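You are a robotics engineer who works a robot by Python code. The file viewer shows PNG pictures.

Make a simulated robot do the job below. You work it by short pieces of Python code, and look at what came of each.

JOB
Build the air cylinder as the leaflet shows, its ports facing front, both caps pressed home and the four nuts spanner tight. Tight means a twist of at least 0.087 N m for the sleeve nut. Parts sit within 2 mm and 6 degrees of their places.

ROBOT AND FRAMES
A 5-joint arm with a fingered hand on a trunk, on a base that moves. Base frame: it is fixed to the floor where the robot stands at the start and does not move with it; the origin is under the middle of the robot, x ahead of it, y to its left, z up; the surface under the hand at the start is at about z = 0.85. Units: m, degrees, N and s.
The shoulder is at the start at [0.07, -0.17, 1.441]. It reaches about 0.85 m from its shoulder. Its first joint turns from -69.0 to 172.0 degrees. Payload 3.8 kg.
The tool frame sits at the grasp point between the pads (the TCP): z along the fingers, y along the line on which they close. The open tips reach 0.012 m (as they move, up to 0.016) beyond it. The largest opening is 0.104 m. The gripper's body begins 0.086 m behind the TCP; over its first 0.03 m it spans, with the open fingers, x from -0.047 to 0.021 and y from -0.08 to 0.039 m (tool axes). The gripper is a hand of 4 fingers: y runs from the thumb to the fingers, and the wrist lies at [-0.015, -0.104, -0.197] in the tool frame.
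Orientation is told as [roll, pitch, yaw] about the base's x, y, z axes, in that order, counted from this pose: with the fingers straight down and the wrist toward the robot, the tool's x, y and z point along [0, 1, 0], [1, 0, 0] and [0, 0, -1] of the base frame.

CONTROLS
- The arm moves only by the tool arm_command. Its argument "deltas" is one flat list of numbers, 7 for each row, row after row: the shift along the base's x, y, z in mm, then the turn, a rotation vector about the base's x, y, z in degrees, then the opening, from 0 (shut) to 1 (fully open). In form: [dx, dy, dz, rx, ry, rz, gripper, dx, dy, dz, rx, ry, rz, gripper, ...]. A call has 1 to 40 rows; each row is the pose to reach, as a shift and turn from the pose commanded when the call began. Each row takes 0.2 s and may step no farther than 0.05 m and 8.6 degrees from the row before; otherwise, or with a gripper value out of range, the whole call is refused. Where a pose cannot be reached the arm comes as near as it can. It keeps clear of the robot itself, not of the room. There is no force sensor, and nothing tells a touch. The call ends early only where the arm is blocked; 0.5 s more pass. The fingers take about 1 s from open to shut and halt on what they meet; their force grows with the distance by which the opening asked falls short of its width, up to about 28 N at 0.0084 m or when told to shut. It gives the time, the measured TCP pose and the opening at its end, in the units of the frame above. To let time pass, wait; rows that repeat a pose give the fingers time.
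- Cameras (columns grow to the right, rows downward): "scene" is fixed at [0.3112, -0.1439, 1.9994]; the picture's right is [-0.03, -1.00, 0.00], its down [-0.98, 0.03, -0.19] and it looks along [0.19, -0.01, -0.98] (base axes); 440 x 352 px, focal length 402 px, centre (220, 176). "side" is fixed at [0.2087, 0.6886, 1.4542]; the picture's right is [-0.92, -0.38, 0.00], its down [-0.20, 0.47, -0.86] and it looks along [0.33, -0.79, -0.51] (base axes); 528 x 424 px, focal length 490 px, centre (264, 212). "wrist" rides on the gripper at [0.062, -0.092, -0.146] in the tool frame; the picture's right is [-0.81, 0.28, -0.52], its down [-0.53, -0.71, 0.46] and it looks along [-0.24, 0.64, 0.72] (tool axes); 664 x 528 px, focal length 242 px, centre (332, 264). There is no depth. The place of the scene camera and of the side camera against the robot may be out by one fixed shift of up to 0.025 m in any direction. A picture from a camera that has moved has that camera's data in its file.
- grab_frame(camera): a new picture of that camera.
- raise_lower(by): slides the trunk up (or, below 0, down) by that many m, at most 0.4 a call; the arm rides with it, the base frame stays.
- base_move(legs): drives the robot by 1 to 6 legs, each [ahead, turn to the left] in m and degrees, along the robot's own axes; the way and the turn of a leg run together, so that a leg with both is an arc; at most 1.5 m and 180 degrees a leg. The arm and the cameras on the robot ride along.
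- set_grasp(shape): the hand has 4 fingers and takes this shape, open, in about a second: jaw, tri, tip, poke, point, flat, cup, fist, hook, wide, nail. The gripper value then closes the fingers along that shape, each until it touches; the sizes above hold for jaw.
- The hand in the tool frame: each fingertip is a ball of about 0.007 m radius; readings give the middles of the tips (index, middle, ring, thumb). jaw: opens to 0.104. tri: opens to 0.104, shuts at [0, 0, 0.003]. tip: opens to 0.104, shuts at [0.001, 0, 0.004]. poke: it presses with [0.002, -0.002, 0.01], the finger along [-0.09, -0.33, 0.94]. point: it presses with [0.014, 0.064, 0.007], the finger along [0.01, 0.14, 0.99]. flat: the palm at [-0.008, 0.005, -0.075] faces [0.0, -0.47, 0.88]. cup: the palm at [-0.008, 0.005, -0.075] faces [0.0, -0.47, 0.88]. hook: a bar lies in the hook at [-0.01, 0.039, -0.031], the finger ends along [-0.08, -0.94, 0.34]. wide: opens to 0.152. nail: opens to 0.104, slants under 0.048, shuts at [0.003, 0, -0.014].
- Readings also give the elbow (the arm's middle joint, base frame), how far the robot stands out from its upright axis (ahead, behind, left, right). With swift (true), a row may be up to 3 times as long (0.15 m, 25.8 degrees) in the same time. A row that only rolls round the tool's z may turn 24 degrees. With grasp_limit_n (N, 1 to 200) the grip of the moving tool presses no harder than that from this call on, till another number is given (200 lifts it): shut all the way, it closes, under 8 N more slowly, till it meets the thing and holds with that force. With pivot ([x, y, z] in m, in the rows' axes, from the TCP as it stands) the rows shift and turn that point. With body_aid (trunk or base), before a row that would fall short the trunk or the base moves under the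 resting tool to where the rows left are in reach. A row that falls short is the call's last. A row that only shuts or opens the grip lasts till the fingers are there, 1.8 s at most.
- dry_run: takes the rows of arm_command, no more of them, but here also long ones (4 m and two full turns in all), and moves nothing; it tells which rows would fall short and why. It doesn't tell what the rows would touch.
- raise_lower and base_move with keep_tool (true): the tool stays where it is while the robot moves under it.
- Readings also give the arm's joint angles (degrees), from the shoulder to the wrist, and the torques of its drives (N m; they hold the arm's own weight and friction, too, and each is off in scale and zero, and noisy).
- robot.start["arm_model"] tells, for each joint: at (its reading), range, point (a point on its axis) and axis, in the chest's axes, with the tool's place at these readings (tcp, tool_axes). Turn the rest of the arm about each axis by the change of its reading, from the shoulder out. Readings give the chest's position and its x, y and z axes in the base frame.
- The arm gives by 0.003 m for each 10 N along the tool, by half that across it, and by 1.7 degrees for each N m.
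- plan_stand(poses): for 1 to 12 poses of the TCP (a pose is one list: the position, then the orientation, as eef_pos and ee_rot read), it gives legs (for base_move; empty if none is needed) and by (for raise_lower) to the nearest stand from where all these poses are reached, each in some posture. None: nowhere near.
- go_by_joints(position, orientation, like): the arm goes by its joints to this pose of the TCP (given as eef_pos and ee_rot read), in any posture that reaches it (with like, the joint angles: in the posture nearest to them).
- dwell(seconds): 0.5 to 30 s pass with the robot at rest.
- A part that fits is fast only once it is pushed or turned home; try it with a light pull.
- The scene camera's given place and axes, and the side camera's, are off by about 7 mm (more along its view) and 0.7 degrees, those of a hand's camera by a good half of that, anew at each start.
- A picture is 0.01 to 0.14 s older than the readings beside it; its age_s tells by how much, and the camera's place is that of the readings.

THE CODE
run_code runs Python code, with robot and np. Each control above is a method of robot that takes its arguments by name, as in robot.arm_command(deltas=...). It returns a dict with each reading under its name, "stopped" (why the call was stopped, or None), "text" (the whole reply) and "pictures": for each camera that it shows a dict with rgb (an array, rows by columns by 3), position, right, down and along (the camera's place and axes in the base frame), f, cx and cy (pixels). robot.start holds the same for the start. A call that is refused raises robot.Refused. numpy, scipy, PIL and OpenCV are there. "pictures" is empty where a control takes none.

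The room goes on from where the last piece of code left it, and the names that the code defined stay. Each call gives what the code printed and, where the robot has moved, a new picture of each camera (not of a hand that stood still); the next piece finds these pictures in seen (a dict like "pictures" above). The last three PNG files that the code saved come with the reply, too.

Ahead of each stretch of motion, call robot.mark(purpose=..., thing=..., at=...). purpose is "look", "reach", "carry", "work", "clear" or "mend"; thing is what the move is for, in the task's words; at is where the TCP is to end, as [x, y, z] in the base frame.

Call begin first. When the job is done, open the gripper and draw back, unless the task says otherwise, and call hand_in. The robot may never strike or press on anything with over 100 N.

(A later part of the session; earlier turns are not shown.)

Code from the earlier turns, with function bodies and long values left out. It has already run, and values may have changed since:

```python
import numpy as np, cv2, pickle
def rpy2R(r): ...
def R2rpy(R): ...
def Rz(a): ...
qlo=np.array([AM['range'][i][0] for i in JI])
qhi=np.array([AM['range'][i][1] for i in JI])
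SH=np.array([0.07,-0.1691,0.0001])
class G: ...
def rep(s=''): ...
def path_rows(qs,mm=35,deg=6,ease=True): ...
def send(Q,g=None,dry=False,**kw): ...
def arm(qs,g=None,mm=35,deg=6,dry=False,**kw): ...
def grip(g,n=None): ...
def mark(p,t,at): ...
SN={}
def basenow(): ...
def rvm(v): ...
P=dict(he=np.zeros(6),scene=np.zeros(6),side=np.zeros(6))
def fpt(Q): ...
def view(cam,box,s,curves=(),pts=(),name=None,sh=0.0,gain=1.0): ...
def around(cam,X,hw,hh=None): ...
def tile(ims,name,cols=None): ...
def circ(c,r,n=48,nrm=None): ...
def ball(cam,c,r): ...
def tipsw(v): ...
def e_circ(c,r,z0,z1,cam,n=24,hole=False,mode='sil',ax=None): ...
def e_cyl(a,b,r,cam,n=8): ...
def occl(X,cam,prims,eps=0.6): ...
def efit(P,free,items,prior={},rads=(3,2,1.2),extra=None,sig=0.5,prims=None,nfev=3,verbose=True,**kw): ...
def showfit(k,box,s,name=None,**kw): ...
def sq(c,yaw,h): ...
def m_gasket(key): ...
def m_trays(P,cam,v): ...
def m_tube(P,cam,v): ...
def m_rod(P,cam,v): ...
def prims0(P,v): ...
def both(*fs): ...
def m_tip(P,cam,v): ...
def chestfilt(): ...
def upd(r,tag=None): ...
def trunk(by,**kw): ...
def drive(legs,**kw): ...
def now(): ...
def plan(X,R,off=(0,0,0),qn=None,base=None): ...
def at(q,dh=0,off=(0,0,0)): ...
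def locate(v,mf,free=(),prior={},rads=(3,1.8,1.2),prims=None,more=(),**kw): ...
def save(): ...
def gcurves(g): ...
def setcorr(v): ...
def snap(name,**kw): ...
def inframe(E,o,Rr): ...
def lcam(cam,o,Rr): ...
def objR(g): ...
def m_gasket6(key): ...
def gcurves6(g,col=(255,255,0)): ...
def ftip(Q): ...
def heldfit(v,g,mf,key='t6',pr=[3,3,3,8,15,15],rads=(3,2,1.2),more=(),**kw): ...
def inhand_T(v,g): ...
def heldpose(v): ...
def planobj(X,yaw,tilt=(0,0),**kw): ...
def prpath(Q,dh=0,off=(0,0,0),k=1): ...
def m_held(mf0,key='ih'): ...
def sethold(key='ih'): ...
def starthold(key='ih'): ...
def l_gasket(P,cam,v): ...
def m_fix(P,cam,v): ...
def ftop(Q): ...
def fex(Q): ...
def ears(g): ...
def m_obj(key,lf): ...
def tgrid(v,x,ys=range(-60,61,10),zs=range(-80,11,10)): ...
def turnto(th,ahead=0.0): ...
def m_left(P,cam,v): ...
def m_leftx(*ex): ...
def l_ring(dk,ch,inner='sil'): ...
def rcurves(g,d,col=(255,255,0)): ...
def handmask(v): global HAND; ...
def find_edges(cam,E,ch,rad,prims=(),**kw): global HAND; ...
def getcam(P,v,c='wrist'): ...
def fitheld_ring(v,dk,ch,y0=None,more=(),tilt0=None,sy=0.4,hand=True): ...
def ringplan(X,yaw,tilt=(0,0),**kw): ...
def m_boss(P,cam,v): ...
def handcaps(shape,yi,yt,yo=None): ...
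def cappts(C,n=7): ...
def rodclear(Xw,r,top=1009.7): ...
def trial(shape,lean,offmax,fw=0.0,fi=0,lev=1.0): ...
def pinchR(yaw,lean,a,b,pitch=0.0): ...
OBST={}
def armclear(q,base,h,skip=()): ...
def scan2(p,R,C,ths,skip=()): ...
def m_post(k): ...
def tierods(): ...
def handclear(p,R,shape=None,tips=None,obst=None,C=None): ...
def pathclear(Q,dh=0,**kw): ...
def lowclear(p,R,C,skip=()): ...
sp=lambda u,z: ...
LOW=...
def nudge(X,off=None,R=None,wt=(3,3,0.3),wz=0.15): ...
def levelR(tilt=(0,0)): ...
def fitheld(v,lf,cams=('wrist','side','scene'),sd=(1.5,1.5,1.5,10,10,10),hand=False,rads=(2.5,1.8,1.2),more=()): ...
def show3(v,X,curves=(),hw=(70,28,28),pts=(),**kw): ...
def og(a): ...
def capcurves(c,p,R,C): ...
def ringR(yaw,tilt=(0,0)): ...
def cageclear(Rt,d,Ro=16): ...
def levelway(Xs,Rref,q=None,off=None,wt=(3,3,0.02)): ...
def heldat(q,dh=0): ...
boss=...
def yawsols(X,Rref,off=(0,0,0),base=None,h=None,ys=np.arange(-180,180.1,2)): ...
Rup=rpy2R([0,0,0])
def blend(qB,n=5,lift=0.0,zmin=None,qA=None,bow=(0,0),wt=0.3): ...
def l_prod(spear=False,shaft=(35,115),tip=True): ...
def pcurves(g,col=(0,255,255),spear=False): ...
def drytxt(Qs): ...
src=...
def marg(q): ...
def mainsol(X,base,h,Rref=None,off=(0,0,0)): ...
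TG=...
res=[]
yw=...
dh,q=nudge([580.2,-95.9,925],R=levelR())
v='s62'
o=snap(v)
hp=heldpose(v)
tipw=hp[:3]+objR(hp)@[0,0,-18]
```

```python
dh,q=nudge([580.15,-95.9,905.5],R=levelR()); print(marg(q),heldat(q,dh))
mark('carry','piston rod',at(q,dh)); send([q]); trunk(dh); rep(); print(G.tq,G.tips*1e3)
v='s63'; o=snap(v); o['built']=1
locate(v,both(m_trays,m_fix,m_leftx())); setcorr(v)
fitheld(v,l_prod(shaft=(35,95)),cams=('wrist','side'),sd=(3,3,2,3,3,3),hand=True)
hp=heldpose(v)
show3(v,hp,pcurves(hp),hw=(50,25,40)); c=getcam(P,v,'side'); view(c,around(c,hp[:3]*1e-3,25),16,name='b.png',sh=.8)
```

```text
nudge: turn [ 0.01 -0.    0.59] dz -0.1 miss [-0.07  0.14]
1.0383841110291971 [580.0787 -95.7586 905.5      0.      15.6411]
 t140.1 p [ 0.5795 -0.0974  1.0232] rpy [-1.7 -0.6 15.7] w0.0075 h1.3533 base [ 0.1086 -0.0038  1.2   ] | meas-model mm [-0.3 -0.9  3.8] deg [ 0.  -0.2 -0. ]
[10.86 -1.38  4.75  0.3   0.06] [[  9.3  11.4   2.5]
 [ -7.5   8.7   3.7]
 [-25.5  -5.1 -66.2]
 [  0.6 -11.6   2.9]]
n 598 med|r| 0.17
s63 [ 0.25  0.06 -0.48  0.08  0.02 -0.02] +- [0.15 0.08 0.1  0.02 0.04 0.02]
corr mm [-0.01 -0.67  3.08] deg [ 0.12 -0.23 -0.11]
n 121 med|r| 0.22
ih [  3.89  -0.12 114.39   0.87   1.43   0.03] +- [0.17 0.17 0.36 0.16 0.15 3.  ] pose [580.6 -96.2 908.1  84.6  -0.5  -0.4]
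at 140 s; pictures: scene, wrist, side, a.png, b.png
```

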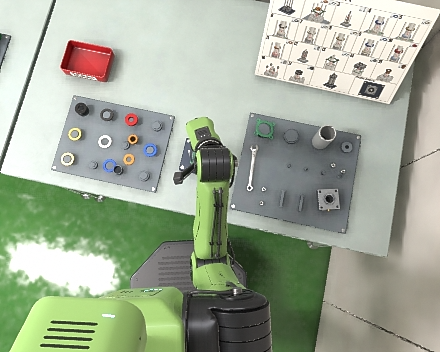

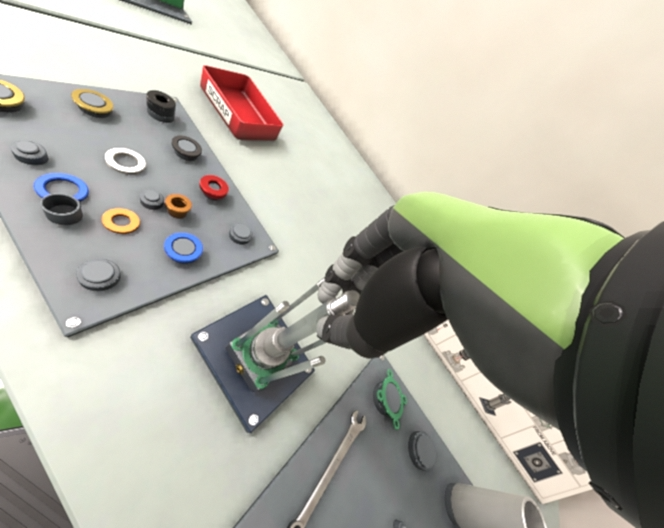

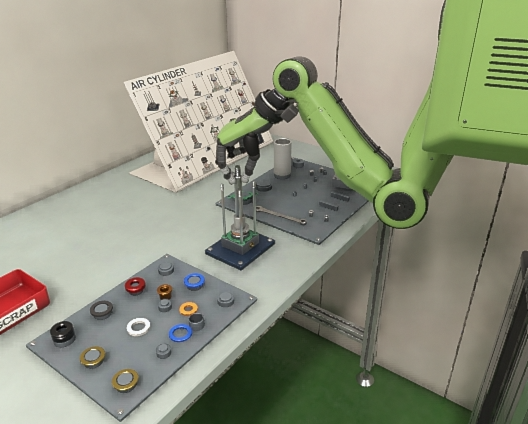

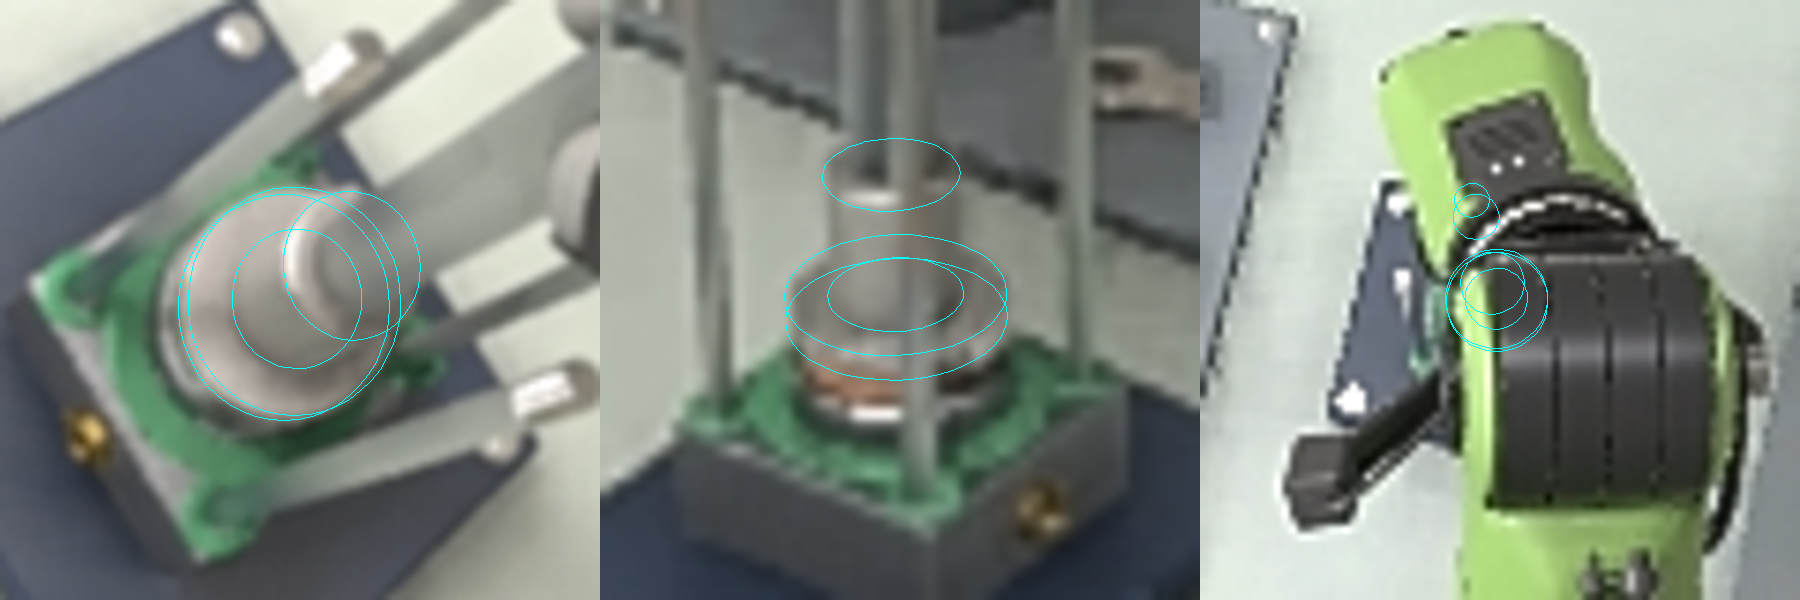

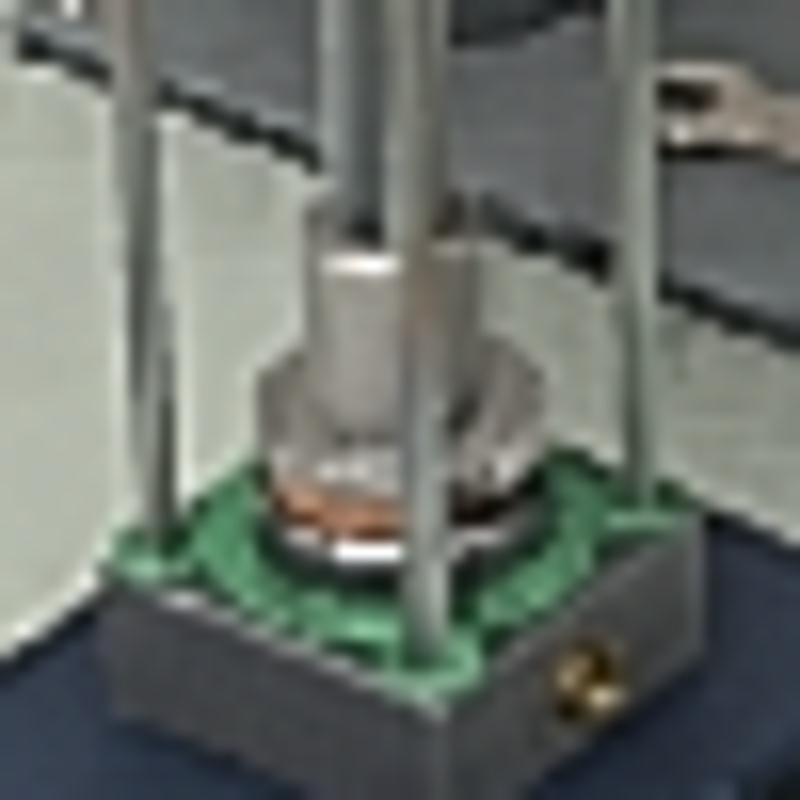

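```python
P['stand']=np.array([596.4,-522.3,872,15.,5.2])
def m_stand(P,cam,v):
    x,y,z,r,rh=P['stand']; return [(e_circ((x,y),r,z,z,cam,24,mode='top'),None),(e_circ((x,y),rh,z,z,cam,12,True,mode='top'),'lum')]
efit(P,['stand'],[(k,'wrist',m_stand) for k in ('s59','s60')]+[(k,'scene',m_stand) for k in ('s61','s62')]+[(k,'side',m_stand) for k in ('s59','s60')],prior=dict(stand=(P['stand'].copy(),[.3,.3,4,2,1])),rads=(2,1.3),thr=4); print(P['stand'])
ims=[]
for k,cn,h in (('s59','wrist',25),('s60','wrist',20),('s60','side',14),('s61','scene',12)):
    c=getcam(P,k,cn); x,y,z,r,rh=P['stand']*1e-3; ims.append(view(c,around(c,np.array([x,y,z]),h),220/h,curves=[circ([x,y,z],r),circ([x,y,z],rh),circ([x,y,0.857],r)],gain=1.6))
tile(ims,'a.png')
print([ (round(l['t'],1),l['tq'].round(2).tolist()) for l in G.log[-6:]])
```

```text
n 206 med|r| 0.15
[ 596.3321 -521.8765  872.5163   15.557     5.4026]
[(133.9, [14.63, -2.69, 7.25, 0.83, 0.04]), (135.2, [13.7, -2.1, 7.7, 0.7, 0.09]), (136.8, [13.73, -2.31, 7.16, 0.73, 0.05]), (138.8, [12.84, -2.42, 7.1, 0.81, -0.02]), (139.2, [13.05, -1.57, 7.4, 0.72, 0.08]), (140.1, [10.86, -1.38, 4.75, 0.3, 0.06])]
at 140 s; pictures: a.png
```

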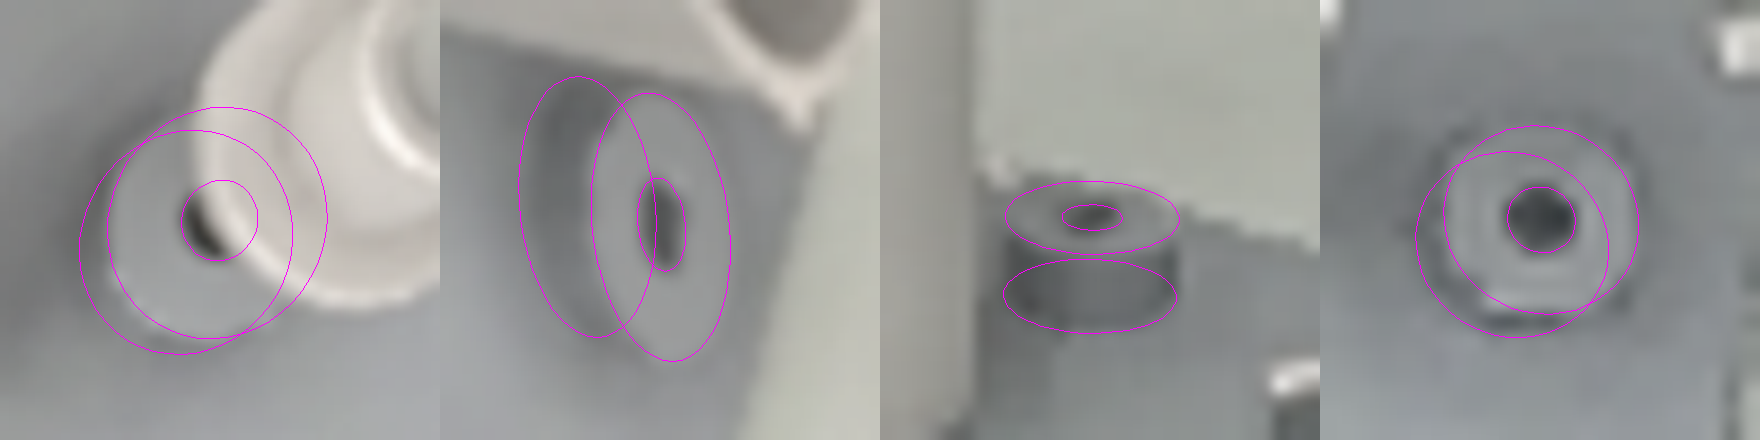

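```python
P['d_rod'][1]=6.0
mark('clear','piston rod',now()[0]+[0,0,1.485-G.hc]); grip(0.26); trunk(1.485-G.hc); rep()
v='s64'; o=snap(v); o['built']=1
locate(v,both(m_trays,m_fix,m_leftx())); setcorr(v)
P['prod']=np.r_[580.2,-95.9,907.5,0,0]; mo=m_obj('prod',l_prod())
efit(P,['prod'],[(v,'wrist',mo),(v,'side',mo)],prior=dict(prod=(P['prod'].copy(),[1,1,2,2,2])),prims=lambda P,v:[('c',*e,2.75,890,1010) for e in sq(P['fx'],P['fx'][2],22.45)]); print(P['prod'])
show3(v,(580,-96,960),pcurves(P['prod']),hw=(80,50,40))
b=basenow(); print(b)
for L,dth in ((-0.085,36),(-0.09,36),(-0.08,37)):
    k=2*np.sin(np.radians(dth/2))/np.radians(dth); a=np.radians(b[2]+dth/2); b2=np.r_[b[0]+L*k*np.cos(a),b[1]+L*k*np.sin(a),b[2]+dth]
    print(b2.round(3),{k:(lambda s:None if s is None else (round(s[0]),round(marg(s[1]))))(mainsol((X_[0],X_[1],1065),b2,1.485)) for k,X_ in TG.items() if k!='fxhi'})
```

```text
t143.6 p [ 0.5794 -0.0963  1.1508] rpy [-1.7 -0.3 15.7] w0.0260 h1.4850 base [ 0.1086 -0.0038  1.2   ] | meas-model mm [-0.4  0.4 -0.3] deg [-0.1  0.  -0. ]
n 669 med|r| 0.18
s64 [-0.66  0.2  -0.64  0.06  0.04  0.02] +- [0.28 0.16 0.17 0.03 0.05 0.02]
corr mm [-0.71 -0.08 -0.58] deg [ 0.1   0.05 -0.08]
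n 131 med|r| 0.23
[580.3531 -95.9155 907.275   -0.0335  -0.1187]
[0.1115 0.0002 1.1272]
[ 0.033 -0.027 37.127] {'fxr': (-25, 18), 'blueP': (12, 26), 'brassA': (40, 12), 'brassB': (50, 4), 'dark': (24, 21), 'red': (14, 24), 'white': (31, 14), 'blueT': (36, 10), 'orgT': (25, 17), 'black': (32, 20)}
[ 0.028 -0.029 37.127] {'fxr': (-25, 19), 'blueP': (11, 26), 'brassA': (40, 13), 'brassB': (49, 4), 'dark': (24, 21), 'red': (14, 24), 'white': (31, 14), 'blueT': (36, 10), 'orgT': (25, 17), 'black': (32, 21)}
[ 0.037 -0.026 38.127] {'fxr': (-28, 16), 'blueP': (11, 28), 'brassA': (40, 13), 'brassB': (50, 4), 'dark': (23, 22), 'red': (13, 25), 'white': (30, 15), 'blueT': (36, 11), 'orgT': (25, 18), 'black': (31, 21)}
at 144 s; pictures: scene, wrist, side, a.png
```

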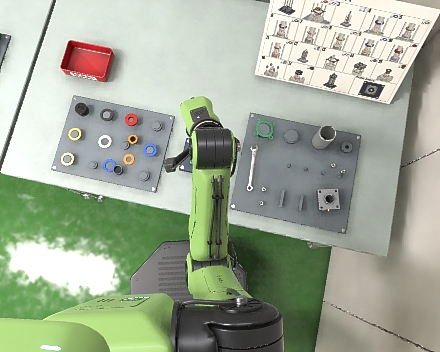

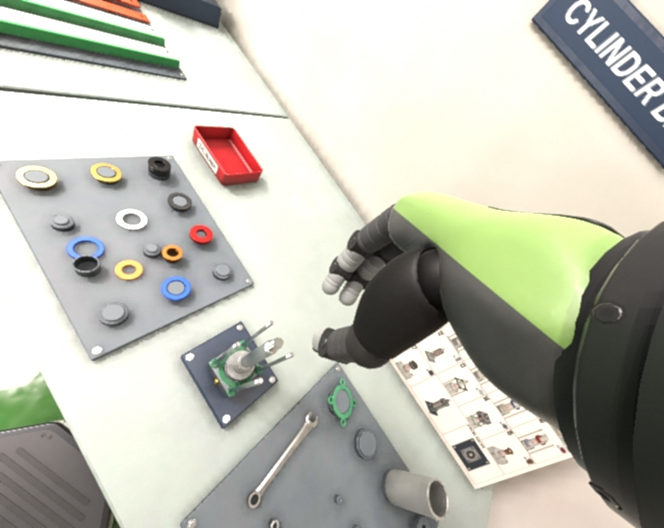

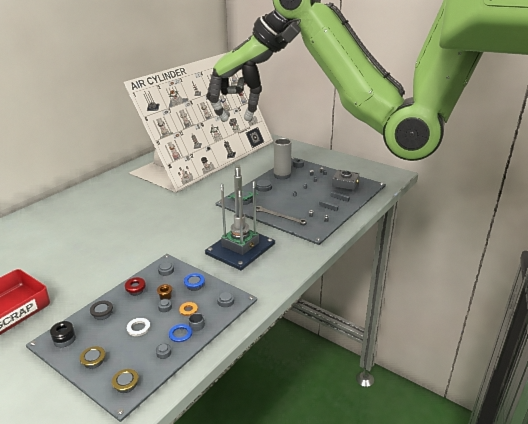

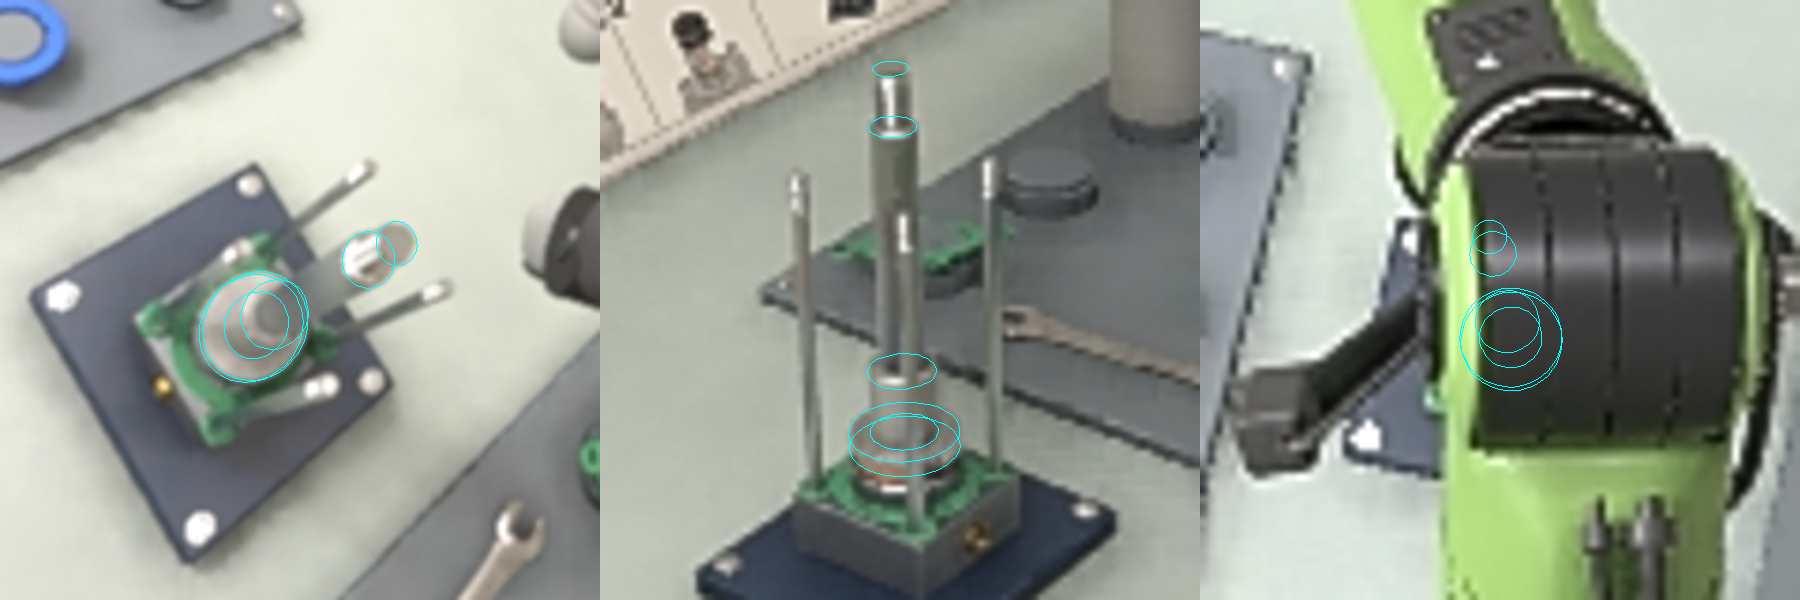

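```python
src='''
def prims1(P,v):
    f=P['fx']; hs,rr,zt=P['fr']; hx,hy,zp,hb,zb=P['fb']
    o=[('c',*e,rr,zb,zt) for e in sq(f,f[2],hs)]+[('b',*f,hb,hb,zp,zb),('b',*f,hx,hy,P['zT'],zp)]
    x,y,r,ri,z1=P['tube']; o.append(('c',x,y,r,z1-88,z1)); x,y,z=P['prod'][:3]
    return o+[('c',x,y,7.85,z+24,z+139),('c',x,y,11.8,z,z+24.5),('c',x,y,19.3,z-20,z)]
def tierods(): return [(*e,2.75,1009.7) for e in sq(P['fx'],P['fx'][2],22.5)]+[(580.3,-95.9,7.9,1025.5),(580.3,-95.9,5.9,1046.5)]
def chk(Q):
    t=send(np.array(Q),dry=True); bad='short' in t or 'body' in t
    if bad: print('DRY:',t[:200])
    return not bad
def look(v,*more,rads=(3,1.8,1.2),**kw):
    o=snap(v); o['built']=1; locate(v,both(m_trays,m_fix,m_leftx(*G.skip),*more),rads=rads,**kw); setcorr(v); G.v=v; return v
def nxt():
    G.n+=1; return 's%d'%G.n
'''
exec(src,globals()); open('lib26.py','w').write(src); G.prims=prims1; G.n=64; G.skip=()
OBST['cage']=(580,-96,35,1047)
import inspect
mark('reach','blue ring',[0.606,0.056,1.065]); drive([[-0.085,36]]); G.dp=np.zeros(3); G.dR=np.eye(3); print(basenow())
yw,q=mainsol((*P['r_blueP'][:2],1065),basenow(),G.hc,off=(0,0.0008,0.0035)); print(yw,q)
Q=path_rows(blend(q,2),mm=45,deg=8); hc_,ac_=pathclear(Q)
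if hc_>15 and chk(Q):
    send(Q,0.46); rep(); v=look(nxt(),rads=(5,3,1.8,1.2))
    c=getcam(P,v); view(c,(0,130,460,528),3,name='a.png')
```

```text
[ 0.0324 -0.0274 36.894 ]
11.781339330780005 [  7.3969  16.5011 109.6196 -83.6736  27.9098]
hand (124.4, 1, 9) low 1057.7 arm (146, 'wrist', 'cage')
 t147.7 p [0.6062 0.0554 1.0681] rpy [ 0.   0.1 11.7] w0.0463 h1.4850 base [ 0.0288 -0.0272 37.    ] | meas-model mm [ 0.9 -0.7 -0.4] deg [-0.   0.1 -0.1]
n 625 med|r| 0.18
s65 [-0.09  0.25 -1.09  0.01 -0.07 -0.06] +- [0.13 0.13 0.1  0.03 0.04 0.02]
corr mm [ 0.49 -1.01 -0.69] deg [ 0.02  0.03 -0.13]
at 148 s; pictures: scene, wrist, side, a.png
```

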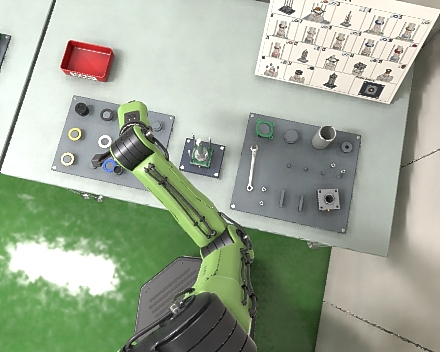

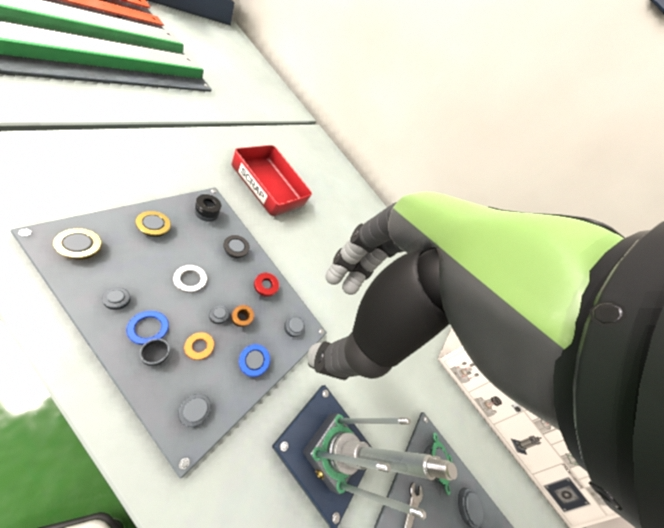

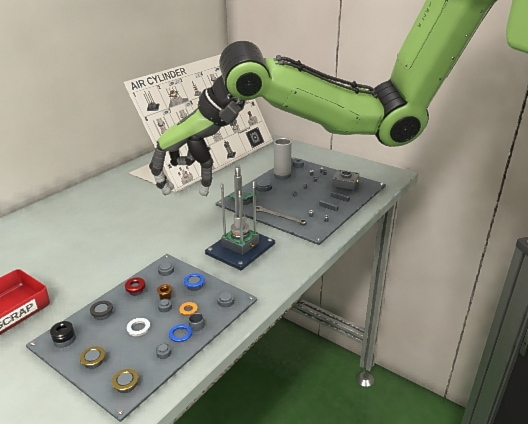

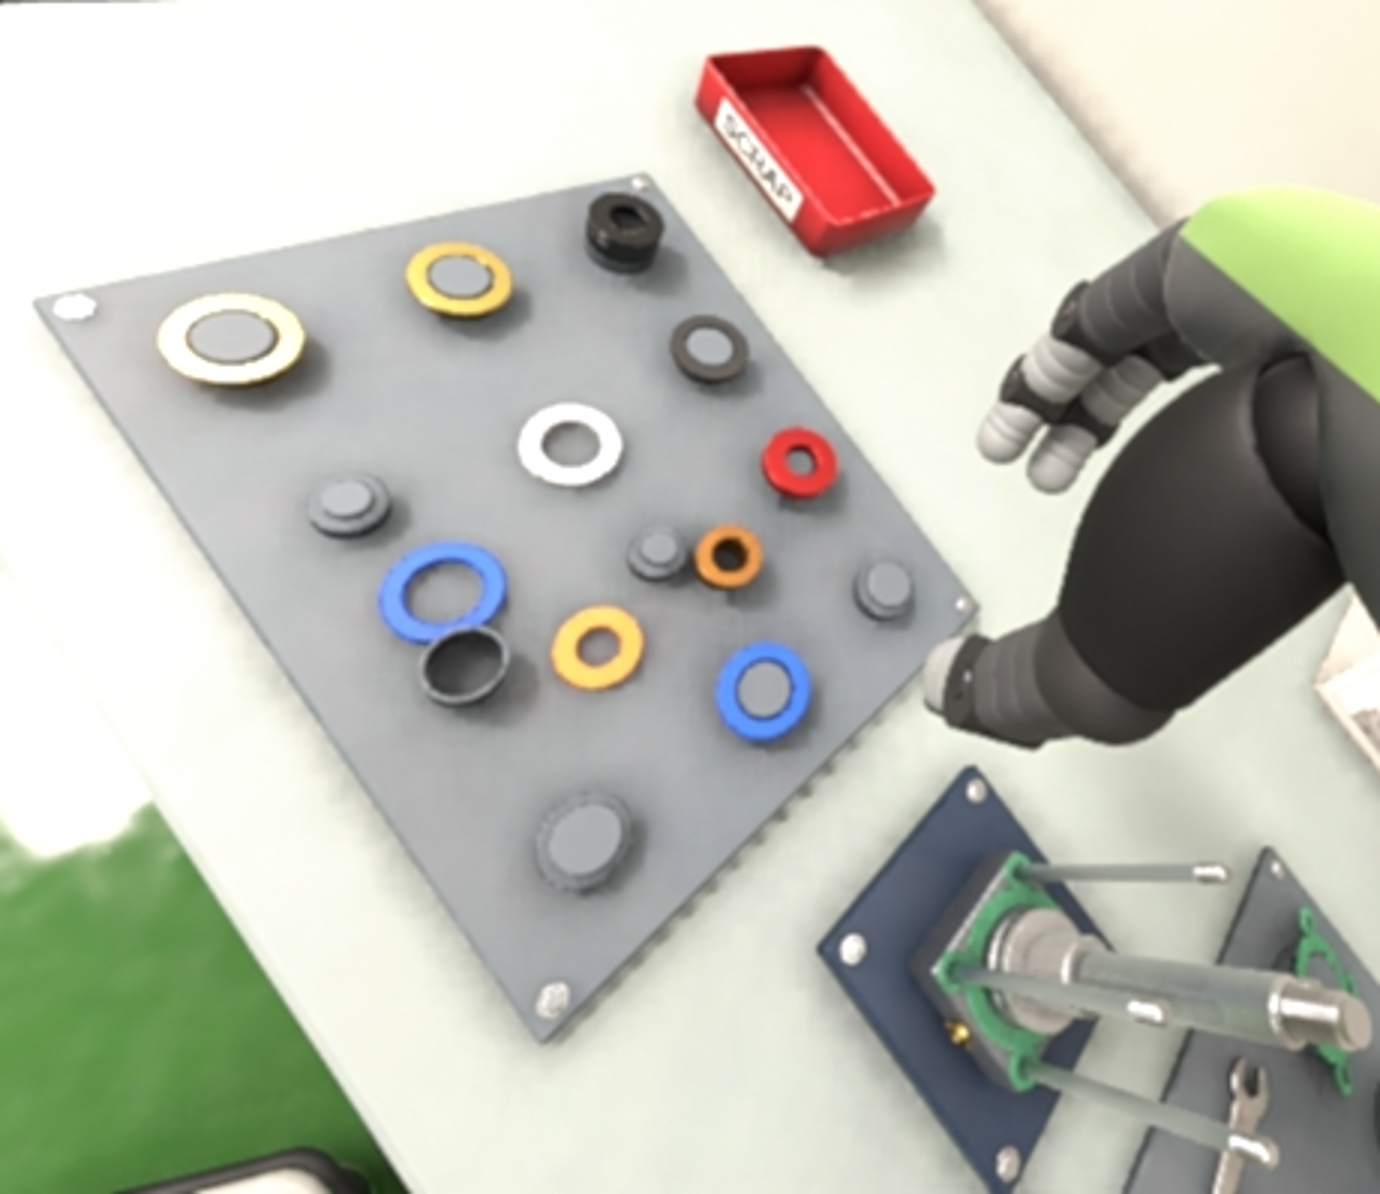

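```python
vs=['s62','s63','s64','s65','s45','s46','s48','s51']
for key,ch in (('blueP',None),('brassA',None),('brassB',None),('dark',None),('red',None)):
    P['t3']=np.array(P['r_'+key][:3])-[0,0,1]; P['td']=np.array([P['d_'+key][0],P['d_'+key][1],4.0 if key!='red' else 6])
    mo=m_obj('t3',l_ring('td',None,'far'))
    sd=efit(P,['t3','td'],[(k,'wrist',mo) for k in vs]+[(k,'side',mo) for k in ('s63','s64')],prior=dict(t3=(P['t3'].copy(),[1,1,2]),td=(P['td'].copy(),[1,1,1.5])),rads=(1.5,1.2),verbose=False)
    print(key,P['t3'].round(1),P['td'].round(1),sd['t3'].round(2),sd['td'].round(2)); P['c_'+key]=P['t3'].copy(); P['e_'+key]=P['td'].copy()
c=getcam(P,'s46'); k='blueP'
ims=[]
for vv,k in (('s51','blueP'),('s46','brassB'),('s46','brassA'),('s51','red'),('s43','dark')):
    c=getcam(P,vv); d=(P['c_'+k]*1e-3-c['position'])@c['along']; h=0.035*242/d; ims.append(view(c,around(c,P['c_'+k]*1e-3,h),180/h,curves=rcurves(P['c_'+k],P['e_'+k],(0,255,255))))
tile(ims,'a.png')
offt=np.array([0,0.0008,0.0035])
p,R=now(); dz=0.871-(p+R@offt)[2]; Cn=handcaps('tri',31,-31)
print((p+R@offt)*1e3,dz,lowclear(p+[0,0,dz],R,Cn,skip=('blueP',)),handclear(p+[0,0,dz],R,C=Cn),armclear(G.q,basenow(),G.hc+dz))
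```

```text
blueP [606.   56.6 872.9] [19.2 13.2  0.9] [0.08 0.07 0.11] [0.08 0.12 0.27]
brassA [662.6 279.9 870.2] [18.8 12.5  1.1] [0.08 0.09 0.09] [0.08 0.12 0.2 ]
brassB [587.  298.9 868.3] [19.1 12.5  5.2] [0.08 0.1  0.12] [0.09 0.11 0.29]
dark [719.1 186.  870.6] [19.4 10.8  3.6] [0.11 0.09 0.12] [0.1  0.15 0.28]
red [700.2 111.6 873.1] [18.3  8.3  7.8] [0.11 0.09 0.13] [0.11 0.15 0.32]
[ 606.5343   55.2276 1064.3252] -0.19332516710259195 [(4.2, 'ltray', 3), (9.9, 'bush', 1)] ((57.1, 1, 16), 863.7) (52, 'wrist', 'cage')
at 148 s; pictures: a.png
```

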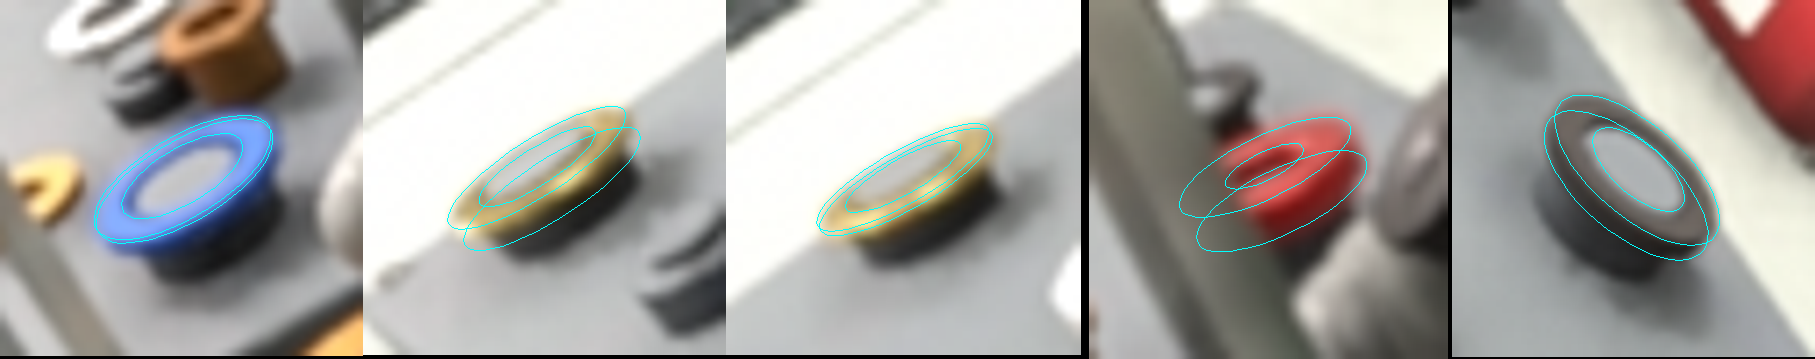

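```python
P['d_blue']=np.array([19.2,12.5,4.6]); P['c_blueP']=np.r_[606.1,56.5,871.1]
dh,q=nudge(P['c_blueP'],off=offt,R=rpy2R([0,0,R2rpy(now()[1])[2]]))
mark('reach','blue ring',at(q,dh)); send([q]); trunk(dh); rep()
G.skip=('blueP',); v=look(nxt())
src='''
def fitring(v,key,dk,ch=None,cams=('wrist','side','scene'),sd=(1.5,1.5,1.5),rads=(2.5,1.8,1.2),more=(),inner='far',hand=True):
    mo=m_obj(key,l_ring(dk,ch,inner)); s=efit(P,[key],[(v,c,mo) for c in cams]+[(a,b,mo) for a,b in more],prior={key:(P[key].copy(),list(sd))},rads=rads,prims=G.prims,hand=hand); print(key,P[key].round(2),'+-',s[key].round(2))
def tipcurves(v,cn): 
    c=getcam(P,v,cn); return [ball(c,t,0.0067) for t in tipsw(v)[[0,1,3]]]
def show2(v,X,curves=(),hw=(60,24),tips=True,name='a.png',**kw):
    ims=[]
    for cn,h in zip(('wrist','side'),hw):
        c=getcam(P,v,cn); ims.append(view(c,around(c,np.array(X[:3])*1e-3,h),380/h,curves=list(curves)+(tipcurves(v,cn) if tips else []),**kw))
    tile(ims,name)
'''
exec(src,globals()); open('lib27.py','w').write(src)
fitring(v,'c_blueP','d_blue',cams=('wrist','side')); print((now()[0]+now()[1]@offt)*1e3); print(tipsw(v)*1e3)
show2(v,P['c_blueP'],rcurves(P['c_blueP'],P['d_blue'],(0,255,255)))
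```

```text
nudge: turn [0.  0.  0.3] dz 0.1 miss [-0. -0.]
 t151.2 p [0.6054 0.0561 0.8757] rpy [ 0.   0.  12.1] w0.0463 h1.2917 base [ 0.0288 -0.0272 37.    ] | meas-model mm [ 0.7 -1.5  0.4] deg [0. 0. 0.]
n 399 med|r| 0.26
s66 [ 0.29 -0.07  0.52 -0.04  0.02 -0.04] +- [0.03 0.04 0.06 0.02 0.03 0.02]
corr mm [ 0.5  -1.36  1.43] deg [ 0.    0.1  -0.04]
n 66 med|r| 0.26
c_blueP [605.65  56.47 871.42] +- [0.29 0.18 0.37]
[605.9884  56.4128 873.2117]
[[634.426   72.1834 872.5706]
 [636.43    54.6155 872.5736]
 [604.3274  30.501  932.1222]
 [575.2006  49.7523 873.3529]]
at 151 s; pictures: scene, wrist, side, a.png
```

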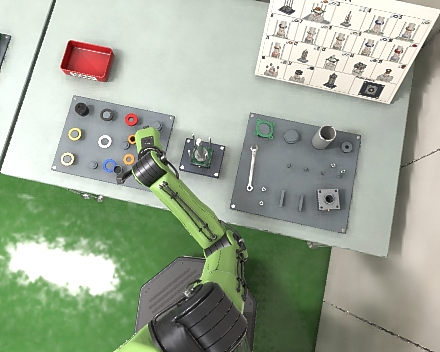

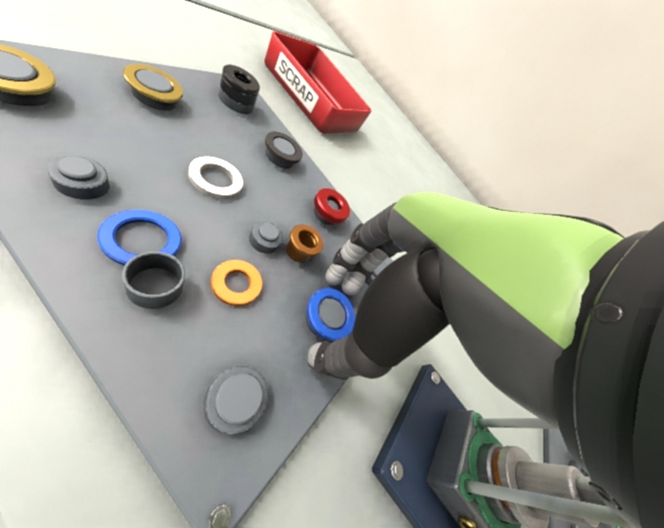

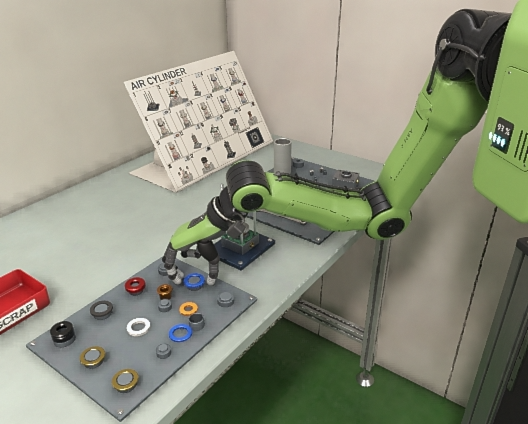

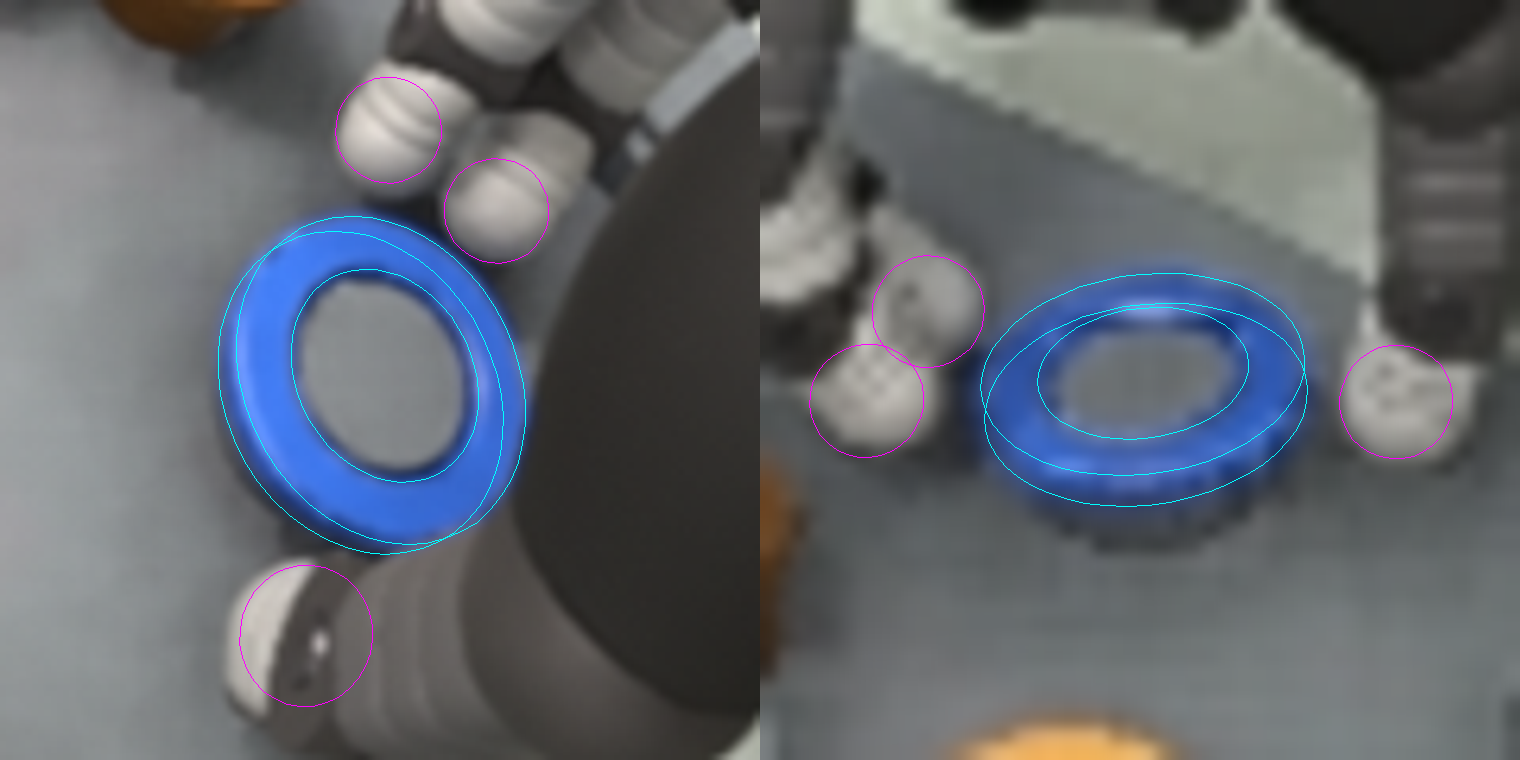

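```python
mark('reach','blue ring',now()[0]-[0,0,0.002]); trunk(-0.002); grip(0.28,2.5); print(G.tips*1e3,G.w)
v=look(nxt()); P['t5']=np.r_[P['c_blueP'],0,0]; fitring(v,'t5','d_blue',cams=('wrist','side'),sd=(1,1,1,5,5),hand=False); print(tipsw(v)[:,2]*1e3)
G.ho,G.hR=inhand_T(v,np.r_[P['t5'][:3],0,P['t5'][3:]]); starthold()
show2(v,P['t5'],rcurves(P['t5'],P['d_blue'],(0,255,255)),tips=False,name='b.png')
if G.w>0.031:
    G.left.discard('blueP'); LOW['blueP']=(606,56.5,15.5,872); G.skip=()
    mark('carry','blue ring',now()[0]+[0,0,1.485-G.hc]); trunk(1.485-G.hc); rep(); print(G.tips*1e3)
    v=look(nxt()); fitheld(v,l_ring('d_blue',None,'far'),cams=('wrist','side'),sd=(1.5,1.5,1.5,8,8,8))
    hp=heldpose(v); show2(v,hp,rcurves(hp,P['d_blue'],(0,255,255)),tips=False)
```

```text
TRUNK differs 1.2946 1.2897162736266499
[[  9.2  24.    4.3]
 [ -8.7  24.8   4.4]
 [-26.1  -6.6 -58.9]
 [ -0.2 -25.    3.6]] 0.0345
n 397 med|r| 0.26
s67 [ 0.86 -1.3   0.4  -0.01  0.05 -0.08] +- [0.03 0.04 0.06 0.02 0.03 0.02]
corr mm [ 0.37 -1.86 -4.14] deg [ 0.    0.19 -0.04]
n 69 med|r| 0.34
t5 [605.33  56.16 871.89  -0.07   0.63] +- [0.29 0.18 0.39 0.93 0.66]
[869.666  869.5571 932.9418 870.505 ]
 t155.4 p [0.6044 0.057  1.0638] rpy [ 0.   0.1 12.1] w0.0344 h1.4850 base [ 0.0288 -0.0272 37.    ] | meas-model mm [-0.5 -0.8 -4.8] deg [-0.   0.1  0. ]
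[[  9.2  24.    4.3]
 [ -8.7  24.8   4.4]
 [-24.7  -7.2 -59.7]
 [ -0.2 -25.    3.6]]
n 581 med|r| 0.17
s68 [ 0.59 -0.36 -0.4  -0.03 -0.1   0.02] +- [0.12 0.13 0.1  0.03 0.04 0.02]
corr mm [ 0.31 -0.79 -5.69] deg [ 0.02 -0.02  0.03]
n 75 med|r| 0.25
ih [-0.04  0.1   2.17 -0.14  1.03 -5.35] +- [0.19 0.2  0.27 0.78 0.72 2.43] pose [ 605.3   57.  1060.7    5.4    0.9    0.5]
at 155 s; pictures: scene, wrist, side, b.png, a.png
```

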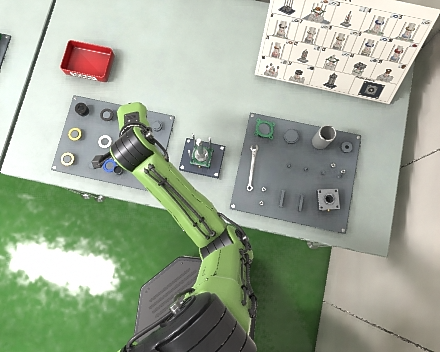

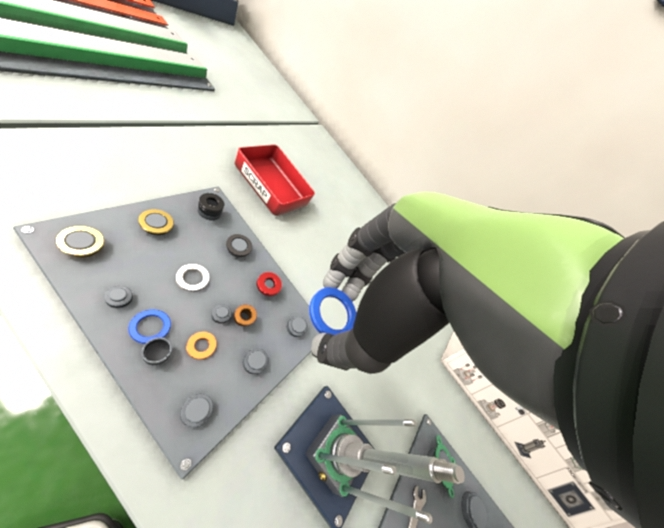

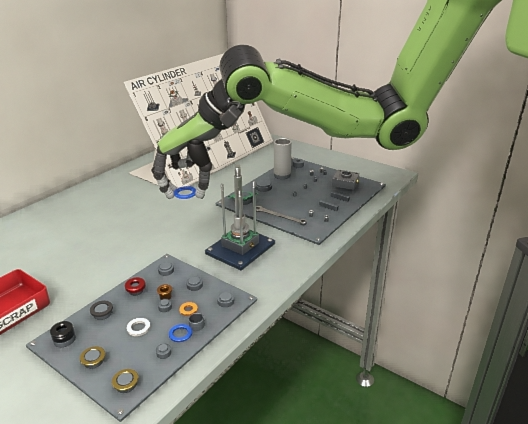

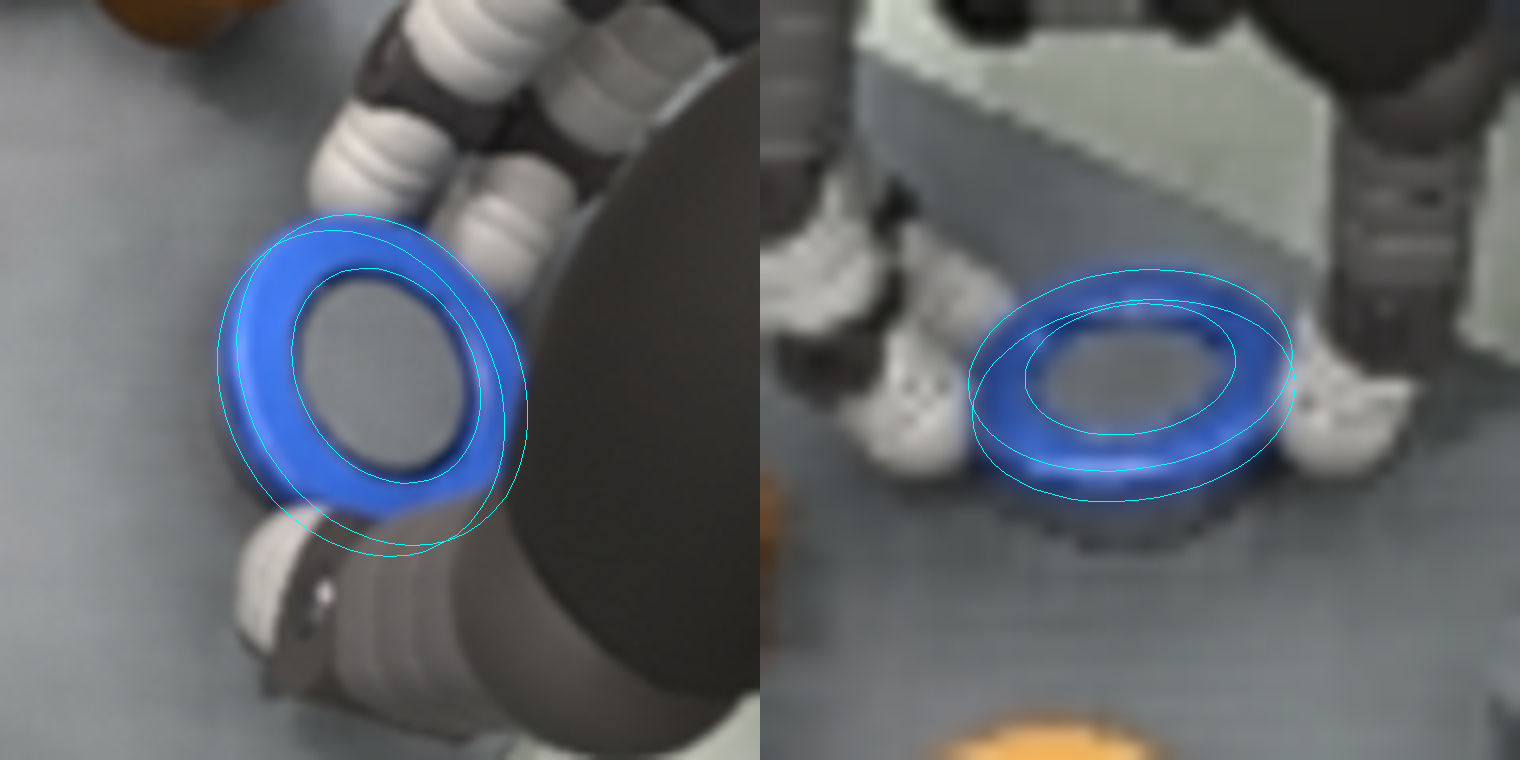

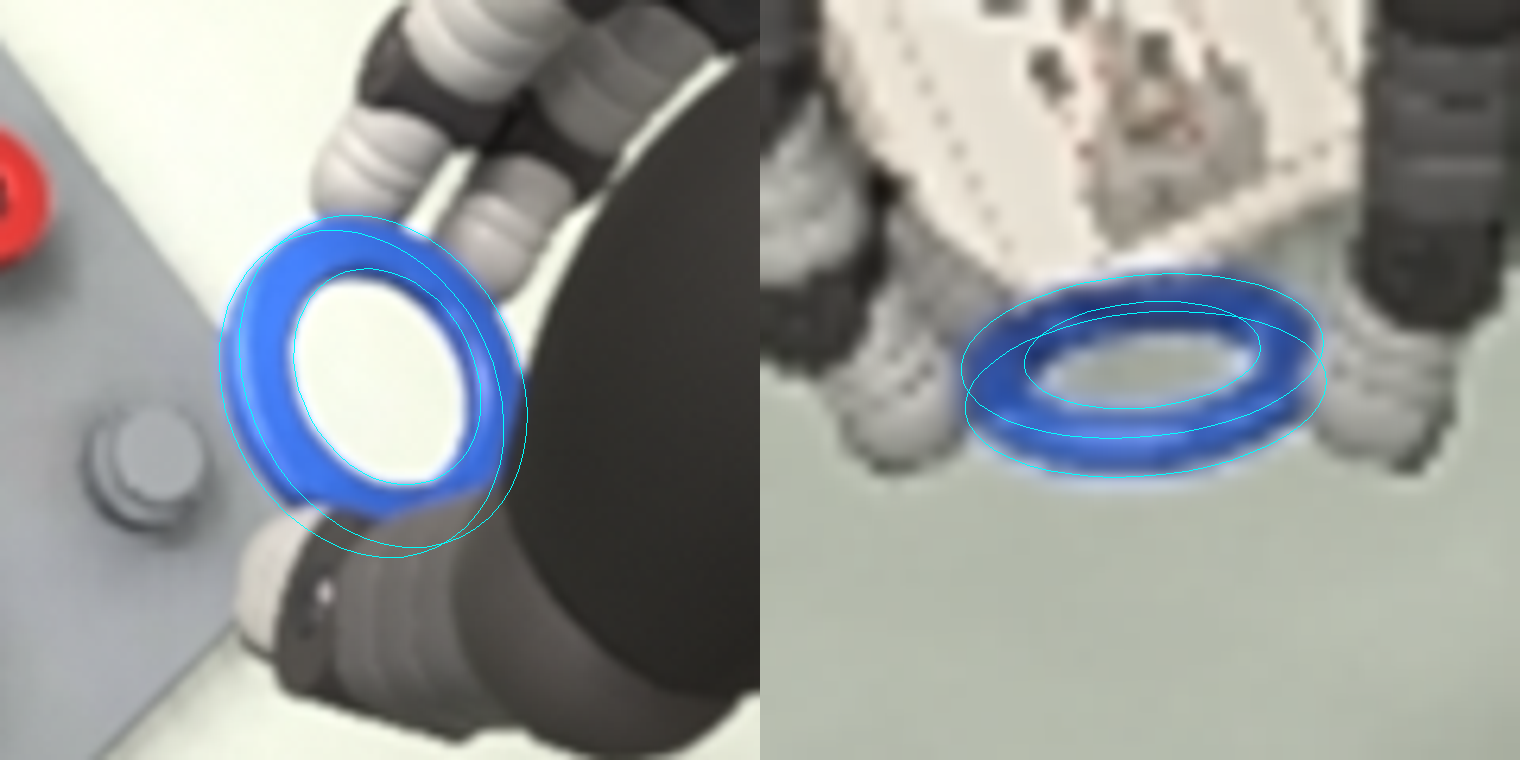

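```python
src='''
def trunk(by,**kw):
    r=robot.raise_lower(by=float(by),**kw); G.hc+=by; upd(r)
    if abs(G.hr-G.hc)>0.006: print('TRUNK reading differs',G.hr,G.hc)
def axisat(z):
    g=P['prod']; return np.array(g[:3])+rvm(np.array([g[3],g[4],0.]))@[0,0,z-g[2]]
def carryto(X,z=None,n=3,g=None,bow=(0,0),lift=0,C=None,Rl=None,off=None,mm=38,deg=7,minclear=5):
    """level carry of the held thing to X by the arm"""
    off=G.ho if off is None else off; Rl=levelR() if Rl is None else Rl; A=at(G.q,0,off)*1e3; X=np.array(X,float)
    W=levelway([A+t*(X-A)+4*t*(1-t)*np.r_[bow,lift] for t in np.arange(1,n+1)/n],Rl,off=off)
    Q=path_rows(W,mm=mm,deg=deg); miss=np.linalg.norm(at(Q[-1],0,off)*1e3-X); hc_,ac_=pathclear(Q,**({} if C is None else dict(C=C)))
    print('miss %.2f marg %.0f'%(miss,min(marg(q) for q in Q)))
    if miss<0.5 and hc_>minclear and ac_>10 and chk(Q): send(Q,g); return True
    print('NOT MOVED'); return False
'''
exec(src,globals()); open('lib28.py','w').write(src)
G.hc-=0.00488; chestfilt(); G.h=G.hc; SN[v]['cp'][2]=G.hc; setcorr(v)
mark('carry','blue ring',[0.58,-0.096,1.064])
if carryto(axisat(1062)):
    rep(); mrod=m_obj('prod',l_prod()); v=look(nxt())
    fitheld(v,l_ring('d_blue',None,'far'),cams=('wrist','side'),sd=(.7,.7,.7,4,4,4)); hp=heldpose(v)
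    show2(v,hp,rcurves(hp,P['d_blue'],(0,255,255))+pcurves(P['prod'],(255,0,0)),tips=False,hw=(70,30))
```

```text
corr mm [ 0.31 -0.79 -0.81] deg [ 0.02 -0.02  0.03]
hand (14.6, 5, 3) low 1052.1 arm (120, 'wrist', 'cage')
miss 0.00 marg 18
 t157.1 p [ 0.579  -0.0971  1.0653] rpy [ -1.   -0.1 -22.7] w0.0346 h1.4801 base [ 0.0288 -0.0272 37.    ] | meas-model mm [-0.6 -2.2  0.3] deg [ 0.2  0.2 -0.2]
n 340 med|r| 0.16
s69 [-0.1   0.43 -0.65 -0.03 -0.08  0.05] +- [0.17 0.13 0.12 0.03 0.05 0.01]
corr mm [-0.72 -1.14 -0.2 ] deg [ 0.2   0.03 -0.13]
n 69 med|r| 0.24
ih [-0.07  0.22  2.04  1.9  -0.26 -5.66] +- [0.16 0.23 0.29 0.66 0.85 3.96] pose [ 579.1  -96.3 1062.7  -29.    -0.3    2.4]
at 157 s; pictures: scene, wrist, side, a.png
```

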